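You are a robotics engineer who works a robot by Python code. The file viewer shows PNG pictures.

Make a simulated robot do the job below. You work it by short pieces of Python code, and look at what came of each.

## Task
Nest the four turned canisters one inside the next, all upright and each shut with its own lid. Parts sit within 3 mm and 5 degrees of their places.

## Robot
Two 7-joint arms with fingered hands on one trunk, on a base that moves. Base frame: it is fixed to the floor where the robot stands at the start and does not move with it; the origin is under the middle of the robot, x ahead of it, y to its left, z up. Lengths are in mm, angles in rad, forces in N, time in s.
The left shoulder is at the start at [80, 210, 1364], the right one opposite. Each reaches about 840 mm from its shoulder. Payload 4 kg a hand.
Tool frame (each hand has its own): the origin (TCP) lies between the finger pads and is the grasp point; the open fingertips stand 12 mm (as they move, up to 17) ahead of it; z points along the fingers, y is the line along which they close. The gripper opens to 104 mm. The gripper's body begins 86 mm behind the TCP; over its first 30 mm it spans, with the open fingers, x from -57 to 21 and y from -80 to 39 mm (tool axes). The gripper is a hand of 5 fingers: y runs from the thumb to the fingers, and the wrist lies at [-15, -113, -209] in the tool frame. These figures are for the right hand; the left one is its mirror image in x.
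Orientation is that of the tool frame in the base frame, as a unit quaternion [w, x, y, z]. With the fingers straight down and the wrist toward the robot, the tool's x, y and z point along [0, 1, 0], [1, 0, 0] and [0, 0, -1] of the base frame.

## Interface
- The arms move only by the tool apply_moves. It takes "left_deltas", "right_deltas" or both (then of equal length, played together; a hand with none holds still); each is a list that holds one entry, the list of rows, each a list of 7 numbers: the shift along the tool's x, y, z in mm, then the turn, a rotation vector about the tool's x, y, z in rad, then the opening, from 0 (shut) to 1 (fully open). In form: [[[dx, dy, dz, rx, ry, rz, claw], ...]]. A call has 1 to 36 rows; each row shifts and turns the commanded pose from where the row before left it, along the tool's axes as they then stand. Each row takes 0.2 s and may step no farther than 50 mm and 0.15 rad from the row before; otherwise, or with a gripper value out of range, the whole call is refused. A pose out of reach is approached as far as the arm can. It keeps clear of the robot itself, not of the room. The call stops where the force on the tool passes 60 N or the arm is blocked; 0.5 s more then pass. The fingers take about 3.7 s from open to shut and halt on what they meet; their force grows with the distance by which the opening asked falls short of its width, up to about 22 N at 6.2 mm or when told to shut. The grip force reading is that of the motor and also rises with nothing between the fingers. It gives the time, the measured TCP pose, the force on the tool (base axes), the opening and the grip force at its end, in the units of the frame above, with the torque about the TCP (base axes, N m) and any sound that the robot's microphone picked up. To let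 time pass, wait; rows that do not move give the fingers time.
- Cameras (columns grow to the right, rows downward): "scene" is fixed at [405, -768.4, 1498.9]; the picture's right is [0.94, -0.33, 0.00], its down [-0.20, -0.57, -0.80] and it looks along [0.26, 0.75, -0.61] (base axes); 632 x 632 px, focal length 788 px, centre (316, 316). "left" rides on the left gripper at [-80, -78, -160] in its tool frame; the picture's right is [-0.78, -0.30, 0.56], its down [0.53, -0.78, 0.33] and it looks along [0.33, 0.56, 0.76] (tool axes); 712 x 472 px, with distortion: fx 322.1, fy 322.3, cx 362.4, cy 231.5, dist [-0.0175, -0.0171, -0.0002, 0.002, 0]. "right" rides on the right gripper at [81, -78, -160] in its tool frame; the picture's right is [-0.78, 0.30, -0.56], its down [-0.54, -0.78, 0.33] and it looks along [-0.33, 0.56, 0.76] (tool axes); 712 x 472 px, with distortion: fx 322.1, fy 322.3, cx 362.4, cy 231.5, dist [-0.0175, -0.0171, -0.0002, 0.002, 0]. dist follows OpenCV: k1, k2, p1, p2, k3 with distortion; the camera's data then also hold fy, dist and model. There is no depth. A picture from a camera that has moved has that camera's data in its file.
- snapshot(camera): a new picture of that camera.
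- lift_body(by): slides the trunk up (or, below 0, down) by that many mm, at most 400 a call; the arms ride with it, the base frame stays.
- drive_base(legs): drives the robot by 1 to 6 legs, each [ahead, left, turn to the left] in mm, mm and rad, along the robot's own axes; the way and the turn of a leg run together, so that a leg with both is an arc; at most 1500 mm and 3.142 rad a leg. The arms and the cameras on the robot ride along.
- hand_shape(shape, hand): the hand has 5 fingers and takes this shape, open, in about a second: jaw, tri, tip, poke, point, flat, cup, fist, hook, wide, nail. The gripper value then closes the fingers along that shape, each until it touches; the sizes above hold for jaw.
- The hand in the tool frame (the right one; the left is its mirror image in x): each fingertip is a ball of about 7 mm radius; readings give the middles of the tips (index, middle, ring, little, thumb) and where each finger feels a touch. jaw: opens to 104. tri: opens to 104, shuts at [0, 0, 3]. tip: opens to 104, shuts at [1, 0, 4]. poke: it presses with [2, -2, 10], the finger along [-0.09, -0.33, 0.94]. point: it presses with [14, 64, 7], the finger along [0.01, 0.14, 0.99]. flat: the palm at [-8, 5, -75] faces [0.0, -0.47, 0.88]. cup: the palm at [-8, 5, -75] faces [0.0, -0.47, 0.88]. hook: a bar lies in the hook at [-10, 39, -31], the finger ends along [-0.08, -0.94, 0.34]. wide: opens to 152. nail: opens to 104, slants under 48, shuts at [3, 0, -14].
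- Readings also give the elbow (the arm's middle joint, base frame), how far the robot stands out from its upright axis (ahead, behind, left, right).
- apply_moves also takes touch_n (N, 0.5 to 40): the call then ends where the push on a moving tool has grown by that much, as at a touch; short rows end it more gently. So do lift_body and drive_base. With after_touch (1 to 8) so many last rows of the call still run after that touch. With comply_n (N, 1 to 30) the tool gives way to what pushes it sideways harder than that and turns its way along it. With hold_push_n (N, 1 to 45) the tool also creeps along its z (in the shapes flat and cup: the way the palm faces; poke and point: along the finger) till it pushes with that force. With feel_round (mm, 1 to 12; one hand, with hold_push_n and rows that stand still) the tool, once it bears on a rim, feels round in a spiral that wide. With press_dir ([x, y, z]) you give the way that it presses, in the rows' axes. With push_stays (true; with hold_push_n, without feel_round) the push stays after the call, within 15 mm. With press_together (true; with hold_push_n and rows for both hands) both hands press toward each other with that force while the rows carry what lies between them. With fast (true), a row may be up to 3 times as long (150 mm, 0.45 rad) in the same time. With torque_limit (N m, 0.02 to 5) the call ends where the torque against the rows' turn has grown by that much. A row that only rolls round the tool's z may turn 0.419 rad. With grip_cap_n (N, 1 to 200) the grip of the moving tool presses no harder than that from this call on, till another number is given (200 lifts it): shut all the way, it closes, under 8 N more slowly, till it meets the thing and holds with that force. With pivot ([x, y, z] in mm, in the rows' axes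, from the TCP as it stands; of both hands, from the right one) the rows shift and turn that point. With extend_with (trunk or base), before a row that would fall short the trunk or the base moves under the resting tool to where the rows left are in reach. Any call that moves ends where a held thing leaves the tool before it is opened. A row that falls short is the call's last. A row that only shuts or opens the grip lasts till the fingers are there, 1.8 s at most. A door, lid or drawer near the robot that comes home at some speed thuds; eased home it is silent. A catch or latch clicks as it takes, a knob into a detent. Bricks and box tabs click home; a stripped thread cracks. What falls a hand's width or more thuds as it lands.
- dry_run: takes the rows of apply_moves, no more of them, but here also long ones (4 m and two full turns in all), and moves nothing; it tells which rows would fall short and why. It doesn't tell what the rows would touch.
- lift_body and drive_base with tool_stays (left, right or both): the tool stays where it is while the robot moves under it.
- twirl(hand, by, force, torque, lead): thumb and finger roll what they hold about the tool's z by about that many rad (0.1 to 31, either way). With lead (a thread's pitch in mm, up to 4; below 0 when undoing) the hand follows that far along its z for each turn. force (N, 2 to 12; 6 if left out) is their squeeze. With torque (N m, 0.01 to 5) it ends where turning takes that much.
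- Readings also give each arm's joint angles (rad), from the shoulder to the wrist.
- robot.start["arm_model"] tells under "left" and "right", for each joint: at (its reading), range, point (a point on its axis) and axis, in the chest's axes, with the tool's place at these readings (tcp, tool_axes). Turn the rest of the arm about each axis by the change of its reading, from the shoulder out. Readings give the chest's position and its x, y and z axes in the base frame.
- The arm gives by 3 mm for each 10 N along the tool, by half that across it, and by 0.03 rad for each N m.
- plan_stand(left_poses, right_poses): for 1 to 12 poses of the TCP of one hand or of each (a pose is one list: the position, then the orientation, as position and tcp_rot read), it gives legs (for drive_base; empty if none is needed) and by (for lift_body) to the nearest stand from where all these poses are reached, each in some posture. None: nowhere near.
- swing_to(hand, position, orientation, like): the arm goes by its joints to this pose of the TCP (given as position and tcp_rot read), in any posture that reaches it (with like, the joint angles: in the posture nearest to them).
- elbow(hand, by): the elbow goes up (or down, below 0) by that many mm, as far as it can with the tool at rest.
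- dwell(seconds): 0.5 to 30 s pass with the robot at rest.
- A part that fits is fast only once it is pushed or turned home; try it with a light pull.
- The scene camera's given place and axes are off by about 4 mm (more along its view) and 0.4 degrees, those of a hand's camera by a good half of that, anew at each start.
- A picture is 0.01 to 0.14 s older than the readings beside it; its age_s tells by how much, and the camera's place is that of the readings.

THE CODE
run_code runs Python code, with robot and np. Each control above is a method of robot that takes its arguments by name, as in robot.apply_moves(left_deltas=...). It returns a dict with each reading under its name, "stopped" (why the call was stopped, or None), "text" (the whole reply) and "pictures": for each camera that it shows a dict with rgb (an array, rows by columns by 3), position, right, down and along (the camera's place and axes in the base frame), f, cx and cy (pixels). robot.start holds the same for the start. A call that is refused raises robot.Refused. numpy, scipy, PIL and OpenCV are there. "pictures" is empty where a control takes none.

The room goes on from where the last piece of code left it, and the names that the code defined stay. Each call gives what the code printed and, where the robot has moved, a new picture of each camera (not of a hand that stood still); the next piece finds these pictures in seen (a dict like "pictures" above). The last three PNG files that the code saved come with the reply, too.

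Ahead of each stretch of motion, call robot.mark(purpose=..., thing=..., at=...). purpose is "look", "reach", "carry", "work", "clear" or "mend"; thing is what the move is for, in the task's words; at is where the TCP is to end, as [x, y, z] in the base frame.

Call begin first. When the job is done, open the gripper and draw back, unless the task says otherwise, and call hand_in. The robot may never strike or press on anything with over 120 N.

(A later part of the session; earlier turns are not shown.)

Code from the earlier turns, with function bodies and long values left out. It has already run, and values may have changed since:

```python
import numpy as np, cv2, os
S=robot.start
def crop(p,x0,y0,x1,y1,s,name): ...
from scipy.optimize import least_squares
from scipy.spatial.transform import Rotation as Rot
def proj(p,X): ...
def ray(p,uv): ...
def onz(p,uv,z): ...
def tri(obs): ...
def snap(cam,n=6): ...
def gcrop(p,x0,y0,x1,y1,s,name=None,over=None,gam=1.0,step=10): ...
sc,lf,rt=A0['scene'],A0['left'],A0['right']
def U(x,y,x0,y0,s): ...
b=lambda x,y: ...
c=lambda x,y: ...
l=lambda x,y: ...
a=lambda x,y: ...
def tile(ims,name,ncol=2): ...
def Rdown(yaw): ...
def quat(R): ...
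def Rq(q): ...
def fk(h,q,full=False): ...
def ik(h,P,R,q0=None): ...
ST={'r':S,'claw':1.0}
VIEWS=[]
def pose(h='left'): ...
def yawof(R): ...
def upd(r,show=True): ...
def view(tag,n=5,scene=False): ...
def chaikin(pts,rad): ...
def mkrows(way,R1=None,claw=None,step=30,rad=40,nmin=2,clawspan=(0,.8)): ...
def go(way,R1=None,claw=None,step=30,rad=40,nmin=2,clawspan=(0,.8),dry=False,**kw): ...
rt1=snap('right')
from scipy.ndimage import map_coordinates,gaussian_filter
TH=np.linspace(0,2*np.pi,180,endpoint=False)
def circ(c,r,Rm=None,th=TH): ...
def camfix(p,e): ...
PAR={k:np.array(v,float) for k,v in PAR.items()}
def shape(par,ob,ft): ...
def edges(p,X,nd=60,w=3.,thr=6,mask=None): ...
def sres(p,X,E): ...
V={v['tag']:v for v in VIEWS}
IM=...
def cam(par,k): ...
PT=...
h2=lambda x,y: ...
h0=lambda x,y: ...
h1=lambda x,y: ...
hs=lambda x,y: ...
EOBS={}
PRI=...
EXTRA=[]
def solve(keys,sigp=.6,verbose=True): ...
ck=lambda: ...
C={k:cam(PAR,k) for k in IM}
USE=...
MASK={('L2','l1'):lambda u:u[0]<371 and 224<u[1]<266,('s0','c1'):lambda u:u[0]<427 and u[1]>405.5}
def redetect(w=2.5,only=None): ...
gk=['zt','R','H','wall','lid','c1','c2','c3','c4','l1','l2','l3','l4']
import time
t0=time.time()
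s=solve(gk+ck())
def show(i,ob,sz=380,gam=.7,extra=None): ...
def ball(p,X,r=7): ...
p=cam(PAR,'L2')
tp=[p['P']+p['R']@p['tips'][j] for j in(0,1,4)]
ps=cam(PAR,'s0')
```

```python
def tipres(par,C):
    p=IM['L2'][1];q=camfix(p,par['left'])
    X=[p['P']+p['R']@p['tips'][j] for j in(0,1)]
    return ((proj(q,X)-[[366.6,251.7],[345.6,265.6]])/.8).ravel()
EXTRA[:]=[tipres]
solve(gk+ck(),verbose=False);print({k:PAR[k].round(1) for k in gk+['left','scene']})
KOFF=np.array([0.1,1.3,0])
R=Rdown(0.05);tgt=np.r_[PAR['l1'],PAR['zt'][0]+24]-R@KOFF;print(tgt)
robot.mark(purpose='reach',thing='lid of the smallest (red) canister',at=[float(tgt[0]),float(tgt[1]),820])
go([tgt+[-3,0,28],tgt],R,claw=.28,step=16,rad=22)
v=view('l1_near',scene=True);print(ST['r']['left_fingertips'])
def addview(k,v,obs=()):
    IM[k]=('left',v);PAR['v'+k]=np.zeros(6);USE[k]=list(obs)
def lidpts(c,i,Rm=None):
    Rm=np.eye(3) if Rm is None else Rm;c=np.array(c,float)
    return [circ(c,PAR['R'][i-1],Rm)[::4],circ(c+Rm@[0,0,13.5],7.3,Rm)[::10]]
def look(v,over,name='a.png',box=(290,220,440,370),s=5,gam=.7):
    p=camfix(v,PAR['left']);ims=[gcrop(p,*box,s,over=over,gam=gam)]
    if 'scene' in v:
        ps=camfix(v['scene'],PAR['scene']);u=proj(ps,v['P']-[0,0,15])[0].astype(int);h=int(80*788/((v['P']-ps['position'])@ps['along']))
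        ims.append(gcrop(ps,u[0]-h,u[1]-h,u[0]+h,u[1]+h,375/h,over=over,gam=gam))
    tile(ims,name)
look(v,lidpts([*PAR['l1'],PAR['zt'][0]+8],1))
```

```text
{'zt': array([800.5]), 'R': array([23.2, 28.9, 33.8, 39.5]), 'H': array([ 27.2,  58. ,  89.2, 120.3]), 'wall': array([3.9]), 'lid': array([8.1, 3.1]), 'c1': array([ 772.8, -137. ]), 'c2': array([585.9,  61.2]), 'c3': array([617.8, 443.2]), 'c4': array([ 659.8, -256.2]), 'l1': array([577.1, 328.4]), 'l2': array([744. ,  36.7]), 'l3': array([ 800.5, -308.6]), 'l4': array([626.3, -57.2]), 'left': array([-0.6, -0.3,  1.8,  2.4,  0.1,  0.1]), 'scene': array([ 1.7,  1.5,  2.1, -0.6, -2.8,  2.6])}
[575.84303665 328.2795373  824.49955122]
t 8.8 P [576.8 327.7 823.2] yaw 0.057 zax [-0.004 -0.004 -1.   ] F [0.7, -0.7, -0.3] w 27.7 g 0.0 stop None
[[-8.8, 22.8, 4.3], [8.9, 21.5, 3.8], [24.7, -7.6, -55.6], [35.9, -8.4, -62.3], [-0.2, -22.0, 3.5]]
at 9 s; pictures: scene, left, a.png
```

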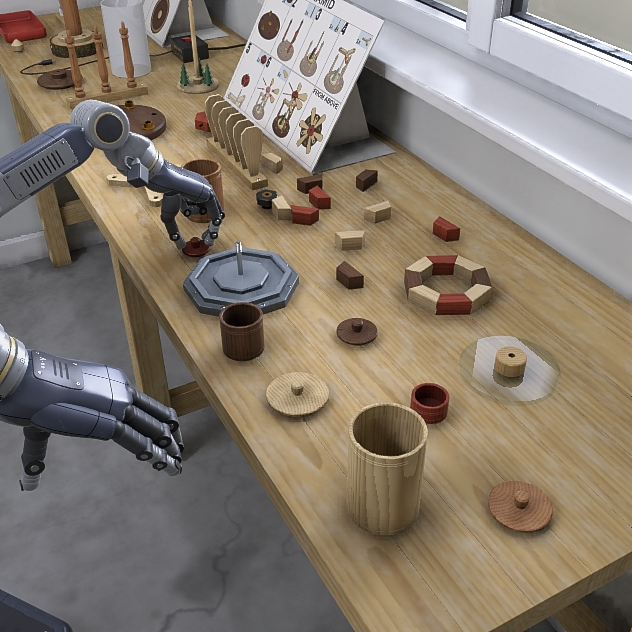

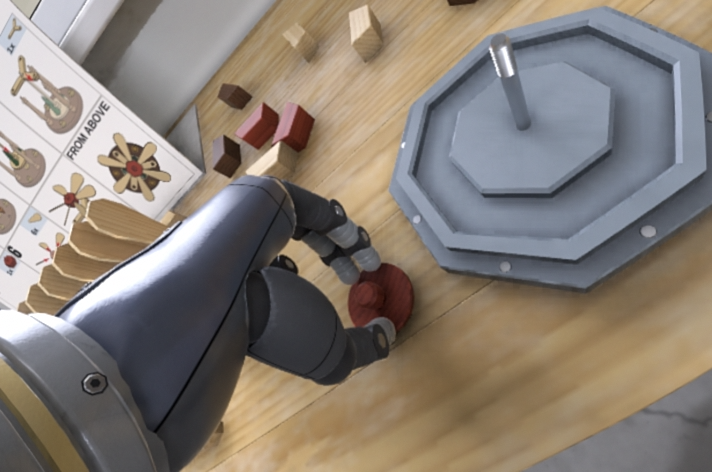

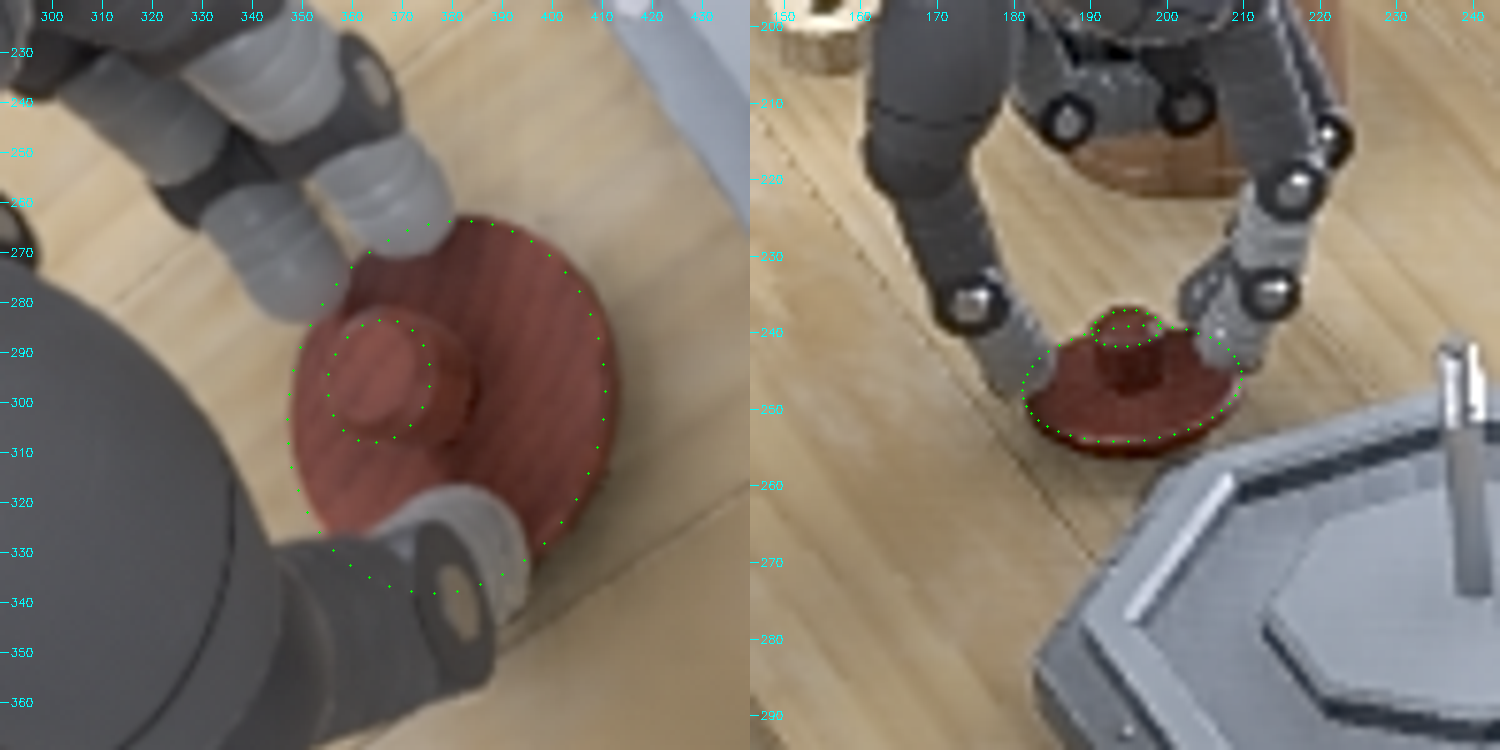

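```python
Vh=VIEWS[-2]
CMD={'P':np.array([576.5,327.6,823.0]),'R':Rdown(0.1)@Vh['R'].T@Rdown(0.05)}
def mkrows(way,R1=None,claw=None,step=30,rad=40,nmin=2,clawspan=(0,.8)):
    P,R=CMD['P'],CMD['R'];pts=[P]+[np.array(w,float) for w in way]
    C=chaikin(pts,rad);s=np.r_[0,np.cumsum(np.linalg.norm(np.diff(C,axis=0),axis=1))]
    if R1 is None:R1=R
    rv=Rot.from_matrix(R.T@R1).as_rotvec()
    n=int(min(36,max(nmin,np.ceil(1.5*s[-1]/step),np.ceil(1.5*np.linalg.norm(rv)/.11))))
    c0=ST['claw'];c1=c0 if claw is None else claw
    rows=[];Pp,Rp=P,R
    for i in range(1,n+1):
        t=i/n;u=t*t*(3-2*t)
        Pi=np.array([np.interp(u*s[-1],s,C[:,k]) for k in range(3)]);Ri=R@Rot.from_rotvec(rv*u).as_matrix()
        cu=np.clip((t-clawspan[0])/(clawspan[1]-clawspan[0]),0,1)
        rows.append([*map(float,Rp.T@(Pi-Pp)),*map(float,Rot.from_matrix(Rp.T@Ri).as_rotvec()),float(c0+(c1-c0)*cu)]);Pp,Rp=Pi,Ri
    return rows
def play(rows,full=False,**kw):
    r=robot.apply_moves(left_deltas=[[list(map(float,x)) for x in rows]],**kw);ST['claw']=rows[-1][6]
    for x in rows:
        CMD['P']=CMD['P']+CMD['R']@np.array(x[:3]);CMD['R']=CMD['R']@Rot.from_rotvec(x[3:6]).as_matrix()
    upd(r)
    print('  cmd',CMD['P'].round(1),CMD['R'][:,2].round(3),'tips',[r['left_fingertips'][j] for j in(0,1,4)],'T',r['left_torque'])
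    if r.get('stopped') or 'hold_push_n' in kw or 'comply_n' in kw: CMD['P']=pose()[0]
    ex={k:r[k] for k in r if k not in S and k!='pictures'}
    if ex:print('  ',ex)
    if full:print(r['text'])
    return r
def go(way,R1=None,claw=None,step=30,rad=40,nmin=2,clawspan=(0,.8),dry=False,**kw):
    rows=mkrows(way,R1,claw,step,rad,nmin,clawspan)
    if dry:
        r=robot.dry_run(left_deltas=[rows]);print(len(rows),r['text']);return r
    return play(rows,**kw)
rows=mkrows([CMD['P']+[0,.5,-2.1]],Rdown(.05),nmin=2)+[[0,0,0,0,0,0,0]]
r=play(rows,full=True,grip_cap_n=15)
v=view('l1_grip',scene=True);look(v,lidpts([*PAR['l1'],PAR['zt'][0]+8],1))
```

```text
t 10.8 P [575.5 328.9 823.4] yaw 0.057 zax [-0.001 -0.004 -1.   ] F [-0.5, 0.4, 0.7] w 8.6 g 14.5 stop None
  cmd [576.5 328.1 820.9] [-0. -0. -1.] tips [[-9.2, 9.0, 4.1], [8.1, 10.5, 3.6], [-0.4, -11.9, 2.2]] T [0.0, -0.04, 0.04]
   {'left_touch': [[-6.1, 5.5, 3.7], [6.4, 5.6, 4.3], None, None, [-0.3, -7.1, 2.1]], "left joints allow a turn about the tool's z of": [1.745, -2.269]}
time: 10.8
left_position: [575.5, 328.9, 823.4]
left_tcp_rot: [0.001, 0.687, 0.727, -0.002]
left_wrist_force: [-0.5, 0.4, 0.7]
left_torque: [0.0, -0.04, 0.04]
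left_gripper_width: 8.6
left_finger_force: 14.5
left_shape: tri
left_fingertips: [[-9.2, 9.0, 4.1], [8.1, 10.5, 3.6], [25.1, -7.7, -59.8], [36.0, -8.0, -65.6], [-0.4, -11.9, 2.2]]
left_touch: [[-6.1, 5.5, 3.7], [6.4, 5.6, 4.3], -, -, [-0.3, -7.1, 2.1]]
left_joint angles: [0.199, 0.468, 0.183, 1.367, 0.127, -1.216, -0.339]
left_elbow: [198.1, 230.4, 936.5]
right_position: [382.2, -259.4, 976.6]
right_tcp_rot: [-0.002, 0.707, 0.707, 0.0]
right_wrist_force: [0.7, -0.6, -0.5]
right_torque: [-0.02, -0.02, -0.01]
right_gripper_width: 103.8
right_finger_force: 0.2
right_shape: jaw
right_fingertips: [[5.7, 58.2, 2.9], [-10.8, 59.4, 4.2], [-28.1, 59.1, -0.1], [-43.6, 57.5, -19.0], [0.0, -59.2, 2.1]]
right_joint angles: [-0.195, 0.314, 0.576, 2.335, 0.082, -2.0, -0.353]
right_elbow: [152.5, -181.0, 924.4]
left joints allow a turn about the tool's z of: [1.745, -2.269]
trunk travel left (down, up): [-589.0, 251.0]
robot x, y, heading: [1.3, -1.1, -0.001]
stands out: [626.0, 270.0, 393.0, 322.0]
chest position: [3.1, -0.7, 1214.0]
chest axes: [[1.0, 0.0, -0.0021], [0.0, 1.0, -0.0002], [0.0021, 0.0002, 1.0]]
at 11 s; pictures: scene, left, a.png
```

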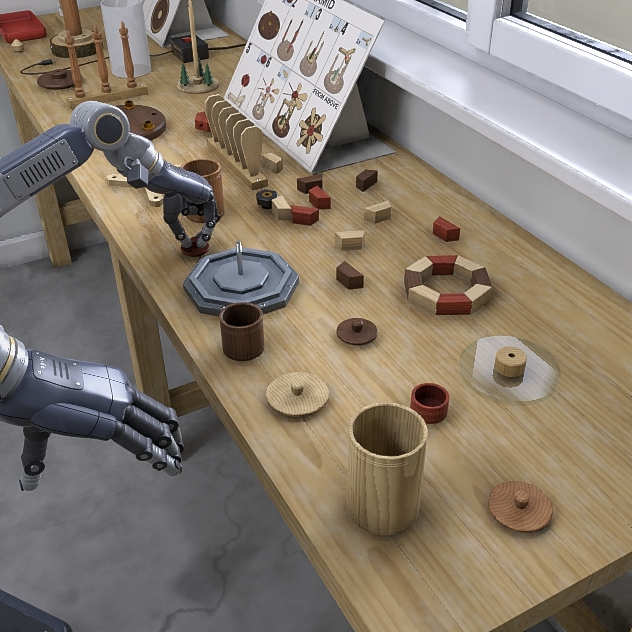

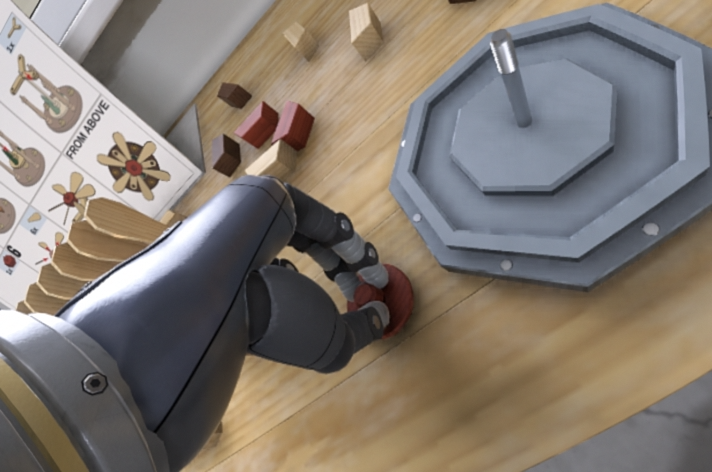

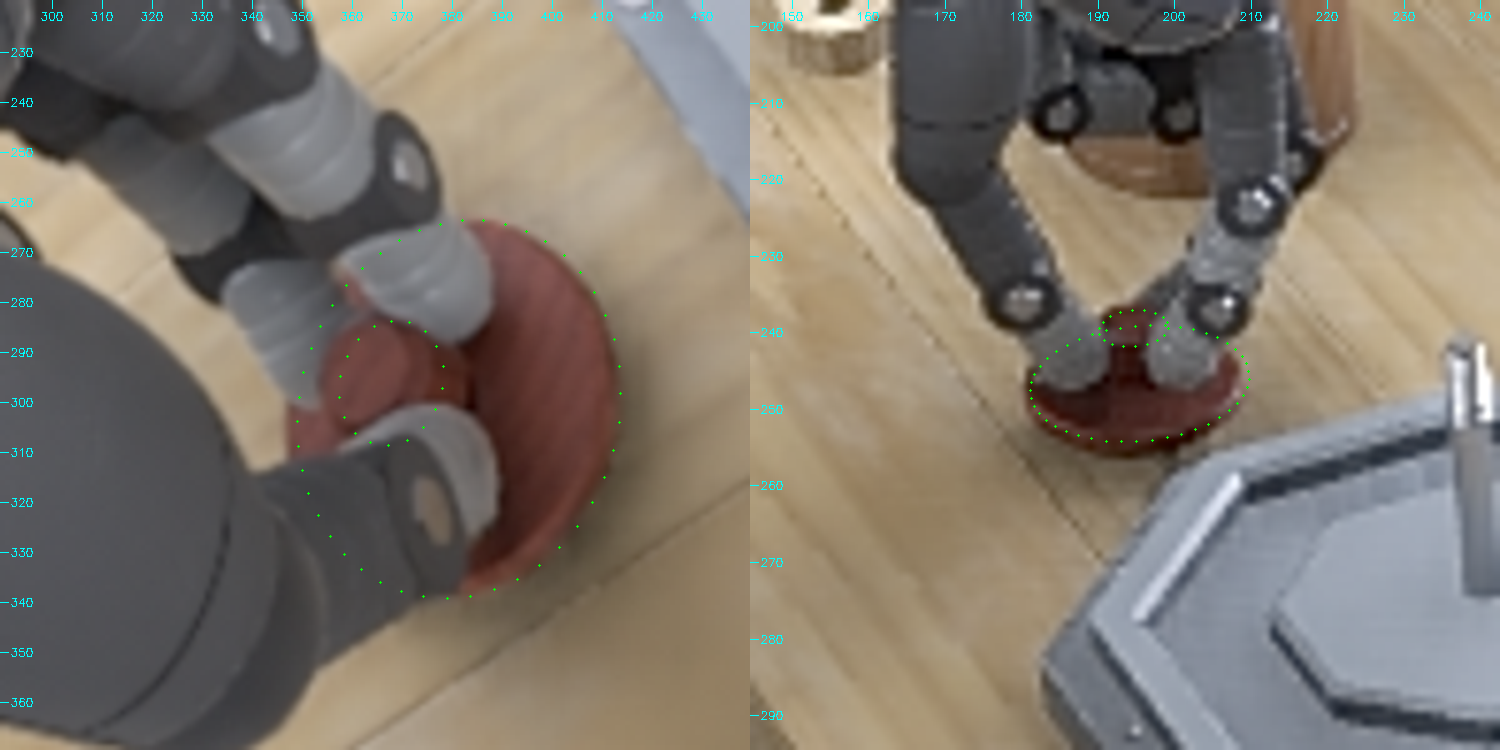

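```python
print('wood thing',tri([(rt,np.array([429,390.])),(rt1,np.array([452,392.]))]))
print('door knob',tri([(rt,np.array([649,204.])),(rt1,np.array([697,188.]))]))
robot.mark(purpose='carry',thing='red lid onto the smallest (red) canister',at=[772,-137,845])
P=CMD['P'].copy()
go([P+[0,0,95],[590,262,928]],Rdown(-0.05),step=26,rad=45)
v=view('l1_up',scene=True)
look(v,[])
tile([gcrop(rt,330,280,712,472,2.5),gcrop(rt1,330,280,712,472,2.5)],'b.png',1)
```

```text
wood thing (array([  684.92743463, -1432.57051803,   -47.69857491]), [array([0. , 0.2]), array([ 0. , -0.2])])
door knob (array([ 1404.63860713, -1404.56438176,  1007.24541305]), [array([ 0. , -0.1]), array([0., 0.])])
t 12.9 P [588.5 263.5 928.7] yaw -0.048 zax [-0.001  0.001 -1.   ] F [0.3, -0.7, -0.1] w 8.0 g 14.9 stop None
  cmd [590. 262. 928.] [-0. -0. -1.] tips [[-9.3, 8.9, 3.9], [8.1, 10.5, 3.6], [-0.4, -11.9, 2.2]] T [-0.04, -0.02, 0.0]
   {'left_touch': [[-4.2, 5.3, 3.8], [5.7, 6.1, 3.8], None, None, [0.3, -7.3, 2.8]], "left joints allow a turn about the tool's z of": [1.92, -2.618]}
at 13 s; pictures: scene, left, a.png, b.png
```

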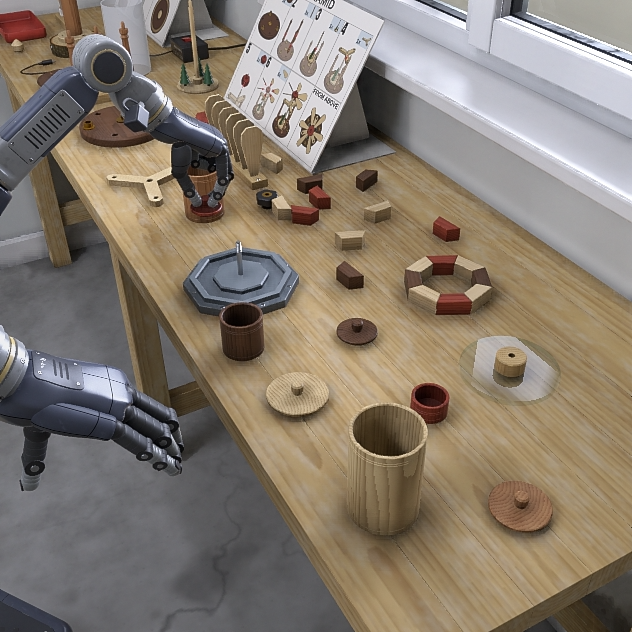

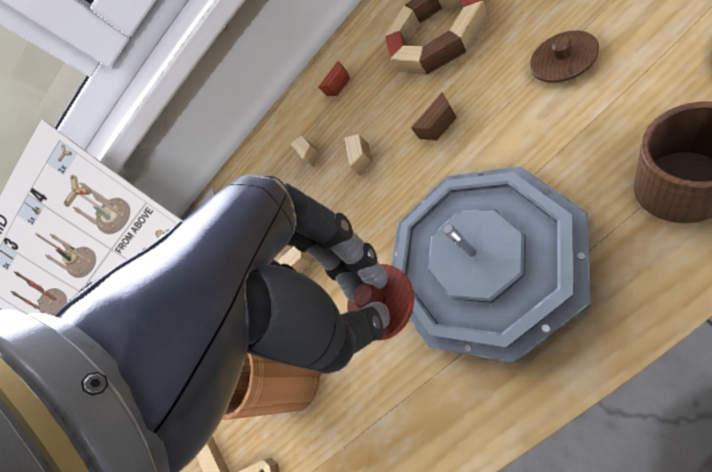

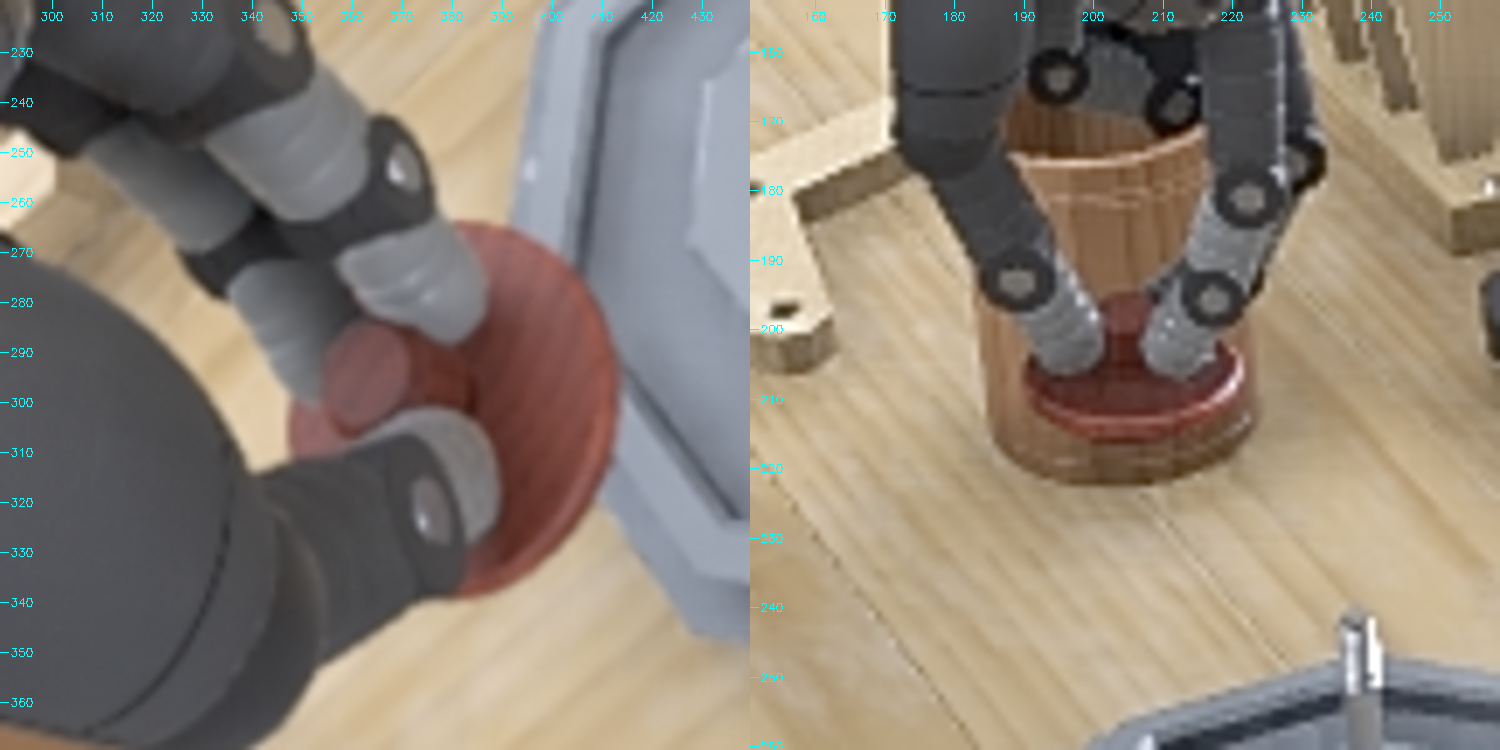

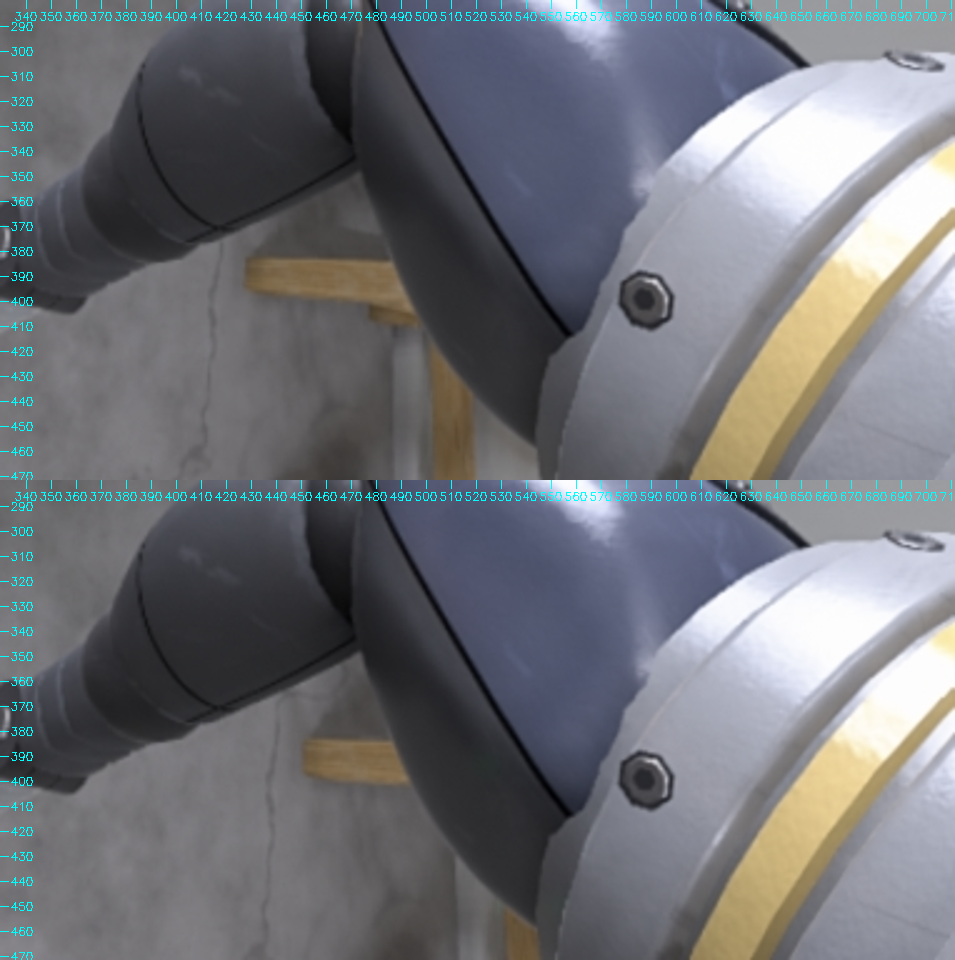

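```python
r=upd(robot.drive_base(legs=[[170,-190,0]]));print(r['text'])
v=view('drove',scene=True);rt2=snap('right')
```

```text
t 15.4 P [760.5  63.4 929.1] yaw -0.051 zax [-0.001 -0.001 -1.   ] F [-1.0, -0.4, 0.1] w 8.3 g 14.8 stop None
time: 15.4
left_position: [760.5, 63.4, 929.1]
left_tcp_rot: [0.0, 0.725, 0.689, -0.001]
left_wrist_force: [-1.0, -0.4, 0.1]
left_torque: [-0.01, -0.05, 0.0]
left_gripper_width: 8.3
left_finger_force: 14.8
left_shape: tri
left_fingertips: [[-8.3, 8.6, 2.0], [8.1, 10.5, 3.6], [24.4, -4.3, -64.5], [36.6, -5.1, -70.4], [-0.4, -11.9, 2.2]]
left_touch: [[-5.2, 6.2, 3.6], [5.0, 5.3, 4.0], -, -, [0.2, -6.7, 3.7]]
left_joint angles: [0.105, 0.634, 0.112, 1.515, 0.093, -1.518, -0.241]
left_elbow: [411.7, 26.4, 959.7]
right_position: [550.6, -457.4, 977.0]
right_tcp_rot: [0.0, 0.708, 0.706, 0.001]
right_wrist_force: [0.3, 0.3, 1.1]
right_torque: [-0.01, 0.01, 0.02]
right_gripper_width: 103.8
right_finger_force: 0.1
right_shape: jaw
right_fingertips: [[5.7, 58.2, 2.9], [-10.8, 59.4, 4.2], [-28.1, 59.1, -0.1], [-43.6, 57.5, -19.0], [0.0, -59.2, 2.1]]
right_joint angles: [-0.195, 0.314, 0.576, 2.337, 0.082, -2.0, -0.353]
right_elbow: [322.6, -384.3, 923.9]
trunk travel left (down, up): [-588.0, 252.0]
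robot x, y, heading: [173.8, -196.1, -0.004]
stands out: [641.0, 270.0, 326.0, 322.0]
chest position: [172.6, -196.9, 1213.8]
chest axes: [[1.0, -0.0039, -0.0023], [0.0039, 1.0, -0.0001], [0.0023, 0.0001, 1.0]]
at 15 s; pictures: scene, right, left
```

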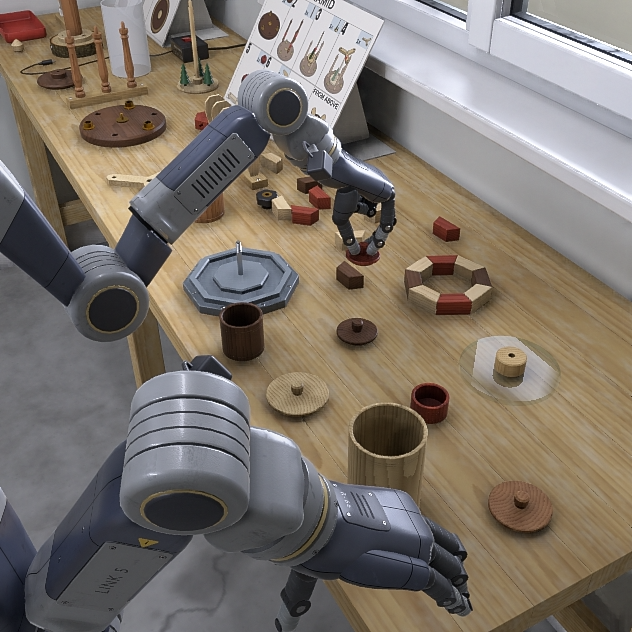

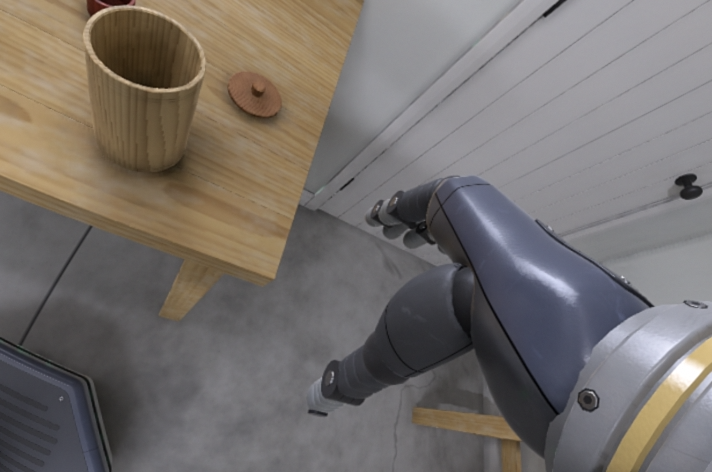

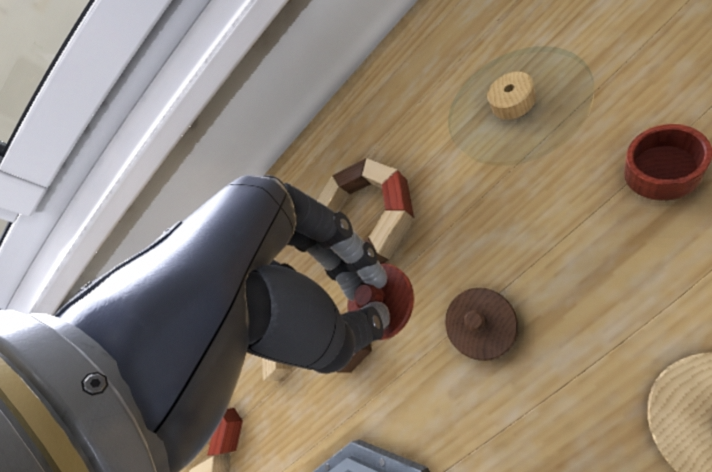

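```python
CMD['P']=np.array([761.,64,928.3]);CMD['R']=Rdown(-.053)
def refit_scene(ps,obs,w=2.):
    p=camfix(ps,PAR['scene']);out={}
    for ob in obs:
        par=dict(PAR)
        for ww in (w,1.5):
            Es={ft:edges(p,shape(par,ob,ft),nd=48,w=ww) for ft in(['out','in'] if ob[0]=='c' else ['out'])}
            def f(x):
                par[ob]=x;return np.concatenate([sres(p,shape(par,ob,ft),E) for ft,E in Es.items()]+[(x-PAR[ob])*.01])
            s=least_squares(f,par[ob].copy(),loss='cauchy',f_scale=.3);par[ob]=s.x
        print(ob,s.x.round(1),'shift',(s.x-PAR[ob]).round(1),'inl',int((abs(s.fun)<.4).sum())-2,'/',48*len(Es));out[ob]=s.x
    return out
refit_scene(v['scene'],['c1','c2','c4','l2','l3','l4'])
R=Rdown(-.2);tgt=np.r_[PAR['c1'],872]-R@[0,.8,0]
go([tgt+[0,25,42],tgt],R,step=30,rad=45)
v=view('c1_hover',scene=True)
look(v,[shape(PAR,'c1','out')[::5]],box=(320,210,470,360))
```

```text
c1 [ 772.8 -137. ] shift [-0. -0.] inl 83 / 96
c2 [585.9  61.4] shift [0.  0.2] inl 72 / 96
c4 [ 659.7 -256.3] shift [-0.1 -0. ] inl 39 / 96
l2 [744.3  36.5] shift [ 0.3 -0.2] inl 41 / 48
l3 [ 800.8 -308.7] shift [ 0.3 -0.1] inl 26 / 48
l4 [626.3 -55.6] shift [-0.   1.7] inl 28 / 48
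t 18.0 P [ 773.2 -139.1  872.6] yaw -0.198 zax [ 0.     0.003 -1.   ] F [-0.3, 0.7, 0.1] w 8.3 g 14.7 stop None
  cmd [ 772.  -136.8  872. ] [ 0.  0. -1.] tips [[-8.7, 7.6, 3.3], [9.9, 8.8, 4.7], [-0.4, -11.9, 2.2]] T [0.01, 0.0, -0.03]
   {'left_touch': [[-6.1, 5.7, 2.8], [6.6, 6.2, 3.8], None, None, [1.3, -7.5, 3.5]], "left joints allow a turn about the tool's z of": [1.745, -1.92]}
at 18 s; pictures: scene, left, a.png
```

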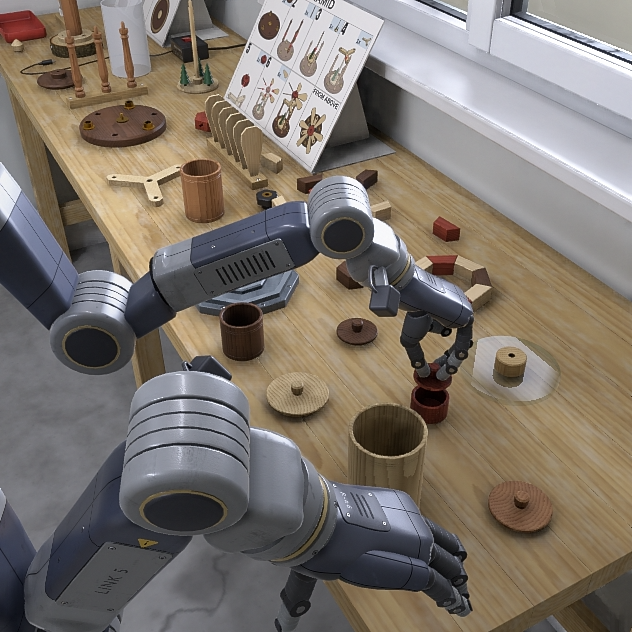

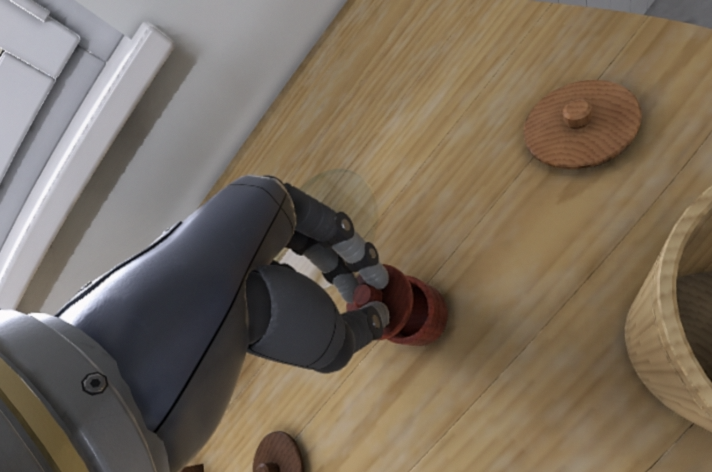

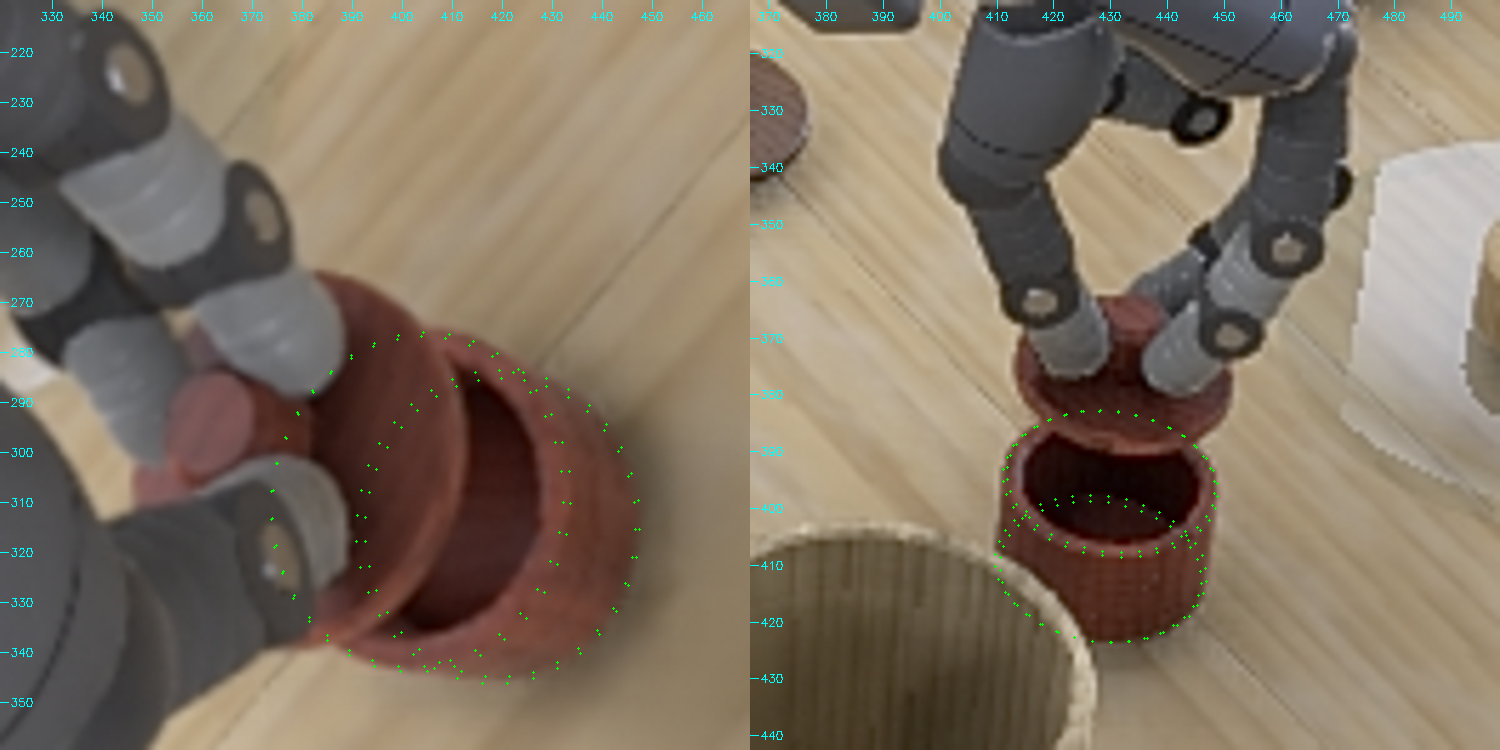

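```python
from scipy.ndimage import binary_dilation,binary_opening
def handmask(p,d=3):
    im=np.asarray(p['rgb'],float);m=(im[...,0]-im[...,2])<0.09*im.mean(2)+0.5
    m=binary_dilation(binary_opening(m,iterations=1),iterations=d)
    return lambda u:m[int(round(u[1])),int(round(u[0]))]
def hullmask(p,X,d=2.5):
    hl=cv2.convexHull(proj(p,X).astype(np.float32));return lambda u:cv2.pointPolygonTest(hl,(float(u[0]),float(u[1])),True)>-d
def anym(*ms): return lambda u:any(m(u) for m in ms)
_shape=shape
PAR['knob']=np.array([5.8,22.])
def shape(par,ob,ft):
    if ft=='top': return circ([*par[ob],par['zt'][0]+par['knob'][1]],par['knob'][0])
    return _shape(par,ob,ft)
def posefix(p,e):
    Rm=Rot.from_rotvec(np.array(e[3:])*1e-3).as_matrix();q=dict(p);P=p['P']
    q['position']=P+e[:3]+Rm@(p['position']-P)
    for k in('right','down','along'):q[k]=Rm@p[k]
    q['P']=P+e[:3];q['R']=Rm@p['R'];return q
def cam(par,k):
    p=camfix(IM[k][1],par[IM[k][0]])
    if 'P' in p: return posefix(p,par['v'+k]*[2,2,2,3,3,3])
    return camfix(p,par['v'+k]*2)
V={v['tag']:v for v in VIEWS}
addview('L3',V['l1_near'],['l1']);addview('L4',V['l1_up'],['l2','c2']);addview('L5',V['drove'],['l2','c1','l4']);addview('L6',V['c1_hover'],['l3','c1','l2'])
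IM['R2']=('right',rt2);PAR['vR2']=np.zeros(6);USE['R2']=['c4','l3']
PT['sb']['L3']=np.array([647.5,231.5]);PT['sc_']['L3']=np.array([505,266.5]);PT['sa']['L4']=np.array([580.5,255]);PT['sb']['L4']=np.array([545.5,328]);PT['sc_']['L4']=np.array([467.5,348]);PT['hole']['L5']=np.array([508.5,88])
def blob(p,u,rad=7,sign=1):
    g=np.asarray(p['rgb'],float).mean(2)*sign;x,y=np.round(u).astype(int);w=g[y-rad:y+rad+1,x-rad:x+rad+1];yy,xx=np.mgrid[-rad:rad+1,-rad:rad+1]
    ring=np.median(w[(np.hypot(xx,yy)>rad-1)&(np.hypot(xx,yy)<=rad)]);cen=w[rad-1:rad+2,rad-1:rad+2].mean()
    wt=np.clip(((w-ring)/(cen-ring)-.3)/.4,0,1)*(np.hypot(xx,yy)<=rad);return np.array([x+(wt*xx).sum()/wt.sum(),y+(wt*yy).sum()/wt.sum()])
for k,i,rad,sg in[('sb','L3',10,1),('sc_','L3',7,1),('sa','L4',6,1),('sb','L4',7,1),('hole','L5',7,-1)]:
    u=blob(IM[i][1],PT[k][i],rad,sg);print(k,i,(u-PT[k][i]).round(1));PT[k][i]=u
for k in['L3','L6']:
    for ob in USE[k]:MASK[k,ob]=handmask(IM[k][1])
MASK['L6','c1']=anym(handmask(IM['L6'][1]),hullmask(cam(PAR,'L6'),circ(V['c1_hover']['P']-[0,0,16],24)))
redetect(3,only=['L3','L4','L5','L6','R2'])
solve(['vL3','vL4','vL5','vL6','vR2'],verbose=False)
redetect(1.5)
for i,ob in[('L2','l1'),('L3','l1'),('L5','l2'),('L6','l3')]:
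    EOBS[i,ob,'top']=edges(cam(PAR,i),shape(PAR,ob,'top'),nd=16,w=2,thr=3,mask=handmask(IM[i][1],2));print(i,len(EOBS[i,ob,'top']))
s=solve(gk+['knob']+ck())
tile([show('L3','l1'),show('L5','l2'),show('L6','l3'),show('L5','c1'),show('L6','c1'),show('R2','c4')],'a.png',3)
```

```text
sb L3 [ 0.9 -0.2]
sc_ L3 [-0.2  0.5]
sa L4 [0.6 0.2]
sb L4 [-0.1 -0.2]
hole L5 [ 0.1 -0.1]
L2 12
L3 13
L5 14
L6 14
zt [801.1] +- [1.7]
R [23.2 28.9 33.6 39.5] +- [0.1 0.1 0.1 0.1]
H [ 27.   57.7  89.5 120. ] +- [0.2 0.3 0.5 0.4]
wall [3.9] +- [0.1]
lid [8.1 3.4] +- [0.3 0.2]
c1 [ 773.  -136.9] +- [1.2 0.8]
c2 [586.   61.3] +- [1.1 0.8]
c3 [618.4 442.7] +- [1.2 1.5]
c4 [ 659.4 -256.1] +- [1.2 0.8]
l1 [577.6 328.3] +- [1.1 1.1]
l2 [744.5  36.8] +- [1.2 0.8]
l3 [ 800.5 -309. ] +- [1.4 0.9]
l4 [626.2 -57.1] +- [1.1 0.8]
knob [ 5.8 23.3] +- [0.1 0.4]
scene [ 0.3  1.2  1.4 -0.4 -1.3  2.6] +- [1.6 1.4 1.9 1.2 1.3 1.2]
left [-0.5 -0.3  1.6  2.9 -0.4 -0.1] +- [0.5 0.5 1.8 1.6 1.6 1.5]
right [ 0.1  0.4 -3.4  5.4 -1.7  1.9] +- [1.2 1.  1.5 1.6 1.6 1.6]
vs0 [ 0.  0.  0. -0. -0.  0.] +- [0. 0. 0. 0. 0. 0.]
vL0 [-0.2  0.2  0.   0.4 -0.4 -0.2] +- [0.3 0.3 0.3 0.6 0.6 0.5]
vL1 [-0.  -0.  -0.  -0.1 -0.4 -0.3] +- [0.2 0.2 0.3 0.6 0.6 0.5]
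vL2 [ 0.3 -0.1  0.2 -0.2 -0.2 -0.1] +- [0.2 0.2 0.3 0.9 0.9 0.7]
vR0 [-0.1  0.3 -0.2  0.4 -0.6  0.7] +- [0.3 0.3 0.3 0.7 0.7 0.7]
vR1 [ 0.2  0.1 -0.3  0.9  0.4 -0.2] +- [0.3 0.3 0.3 0.7 0.7 0.7]
vL3 [ 0.2  0.5 -0.2 -0.1 -0.   0.2] +- [0.2 0.2 0.3 0.9 1.  0.8]
vL4 [ 0.  -0.7  0.3 -0.3  0.1 -0.5] +- [0.2 0.2 0.3 0.7 0.7 0.5]
vL5 [-0.2 -0.2 -0.  -0.2  0.1 -0.1] +- [0.2 0.2 0.2 0.7 0.8 0.5]
vL6 [ 0.   0.3 -0.2  0.3  0.1  0.6] +- [0.3 0.3 0.2 0.6 0.9 0.5]
vR2 [-0.1 -0.4  0.4 -0.2 -0.2 -0.1] +- [0.3 0.3 0.3 0.7 0.7 0.9]
at 18 s; pictures: a.png
```

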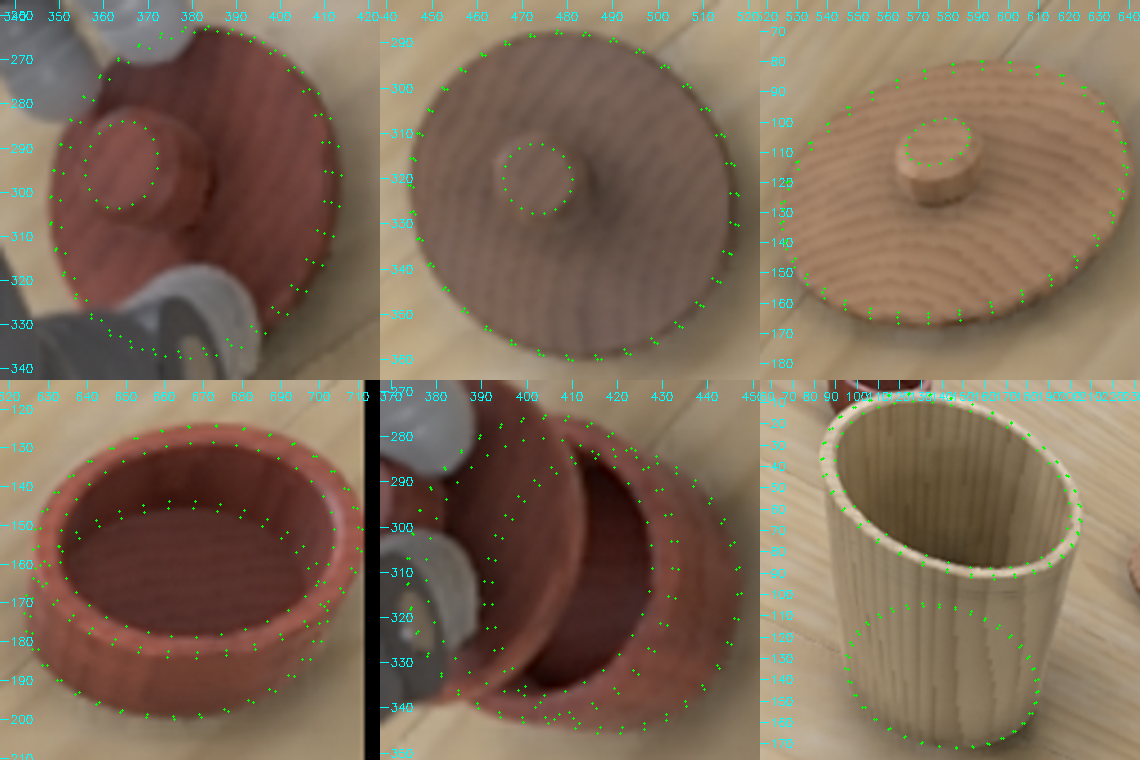

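```python
FL=np.diag([1.,-1,-1])
def heldframe(p,hp):
    Rl=p['R']@Rot.from_rotvec([hp[3]*np.pi/180,hp[4]*np.pi/180,0]).as_matrix()@FL
    return p['P']+p['R']@hp[:3],Rl
def heldshape(p,hp,i,ft,gap=0):
    c_,Rl=heldframe(p,hp);R=PAR['R'][i-1];t=PAR['lid'][1];H=PAR['H'][i-1]
    if ft=='out': X=np.r_[circ([0,0,0],R-.7),circ([0,0,-.7],R),circ([0,0,-t],R)]
    if ft=='top': X=circ([0,0,PAR['knob'][1]-PAR['lid'][0]],PAR['knob'][0])
    if ft=='can': X=np.r_[circ([0,0,0],R-.7),circ([0,0,-.7],R),circ([0,0,-t-H+1-gap],R),circ([0,0,-t-H-gap],R-1)]
    return X@Rl.T+c_
def fitheld(i,hviews,sviews,hp0=(0,.8,13,0,0),ft='out',name='a.png',zsig=2.):
    # hviews: corrected hand pictures; sviews: (fixed picture, corrected hand picture, sigma of hand place)
    hp=np.array(hp0,float);off=np.zeros(3*len(sviews))
    def sh(q,o): q=dict(q);q['P']=q['P']+o;return q
    for w in(3,2,1.5):
        L=[(p,p,-1) for p in hviews]+[(ps,q,k) for k,(ps,q,sg) in enumerate(sviews)];Es=[]
        for p,q,k in L:
            q2=q if k<0 else sh(q,off[3*k:3*k+3])
            Es.append((p,q,k,ft,edges(p,heldshape(q2,hp,i,ft),nd=72,w=w,thr=4,mask=handmask(p,2))))
            if k<0:Es.append((p,q,k,'top',edges(p,heldshape(q2,hp,i,'top'),nd=24,w=min(w,2),thr=2.5,mask=handmask(p,2))))
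        rob=lambda r:np.sign(r)*np.sqrt(2*np.log1p(r*r/2))
        def f(x):
            res=[(x[:5]-hp0)/[3,3,zsig,6,6]]+[x[5+3*k:8+3*k]/s_[2] for k,s_ in enumerate(sviews)]
            for p,q,k,f_,E in Es:
                if len(E):res.append(.6*rob(sres(p,heldshape(q if k<0 else sh(q,x[5+3*k:8+3*k]),x[:5],i,f_),E)/.3))
            return np.concatenate(res)
        s=least_squares(f,np.r_[hp,off]);hp=s.x[:5];off=s.x[5:]
    sd=np.sqrt(np.diag(np.linalg.inv(s.jac.T@s.jac)))
    print('held',hp.round(2),'+-',sd[:5].round(2),'off',off.round(1),[len(e[-1]) for e in Es])
    ims=[]
    for p,q,k in L:
        q2=q if k<0 else sh(q,off[3*k:3*k+3]);X=heldshape(q2,hp,i,ft);uv=proj(p,X);c_=((uv.min(0)+uv.max(0))/2).astype(int);h=int((uv.max(0)-uv.min(0)).max()/2+10)
        ims.append(gcrop(p,c_[0]-h,c_[1]-h,c_[0]+h,c_[1]+h,250/h,over=[X[::5],heldshape(q2,hp,i,'top')[::12]],gam=.7))
    tile(ims,name,min(3,len(ims)));return hp
q4,q5,q6=[cam(PAR,k) for k in('L4','L5','L6')];SC=lambda q:camfix(q['scene'],PAR['scene'])
fitheld(1,[q4,q5],[])
hp=fitheld(1,[q4,q5],[(SC(q4),q4,.5),(SC(q5),q5,.5),(SC(q6),q6,.5)])
c_,Rl=heldframe(q6,hp);print(q6['P'],c_,Rl[:,2],'plug',c_-8*Rl[:,2],PAR['c1'])
```

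```text
held [ 0.99  0.48 11.2   1.42 -0.21] +- [0.18 0.16 0.41 0.44 0.36] off [] [21, 10, 42, 14]
held [ 1.13  0.55 11.44  1.49  0.11] +- [0.15 0.13 0.32 0.35 0.32] off [-0.3  0.  -0.2 -0.  -0.4 -0.6 -0.9  0.5  0. ] [21, 14, 42, 15, 48, 53, 58]
[ 773.27711549 -138.57946827  872.21296423] [ 774.0429408  -137.53675148  860.77728193] [ 0.02502041 -0.0106915   0.99962977] plug [ 773.84277753 -137.4512195   852.78024379] [ 773.02910579 -136.87803455]
at 18 s; pictures: a.png
```

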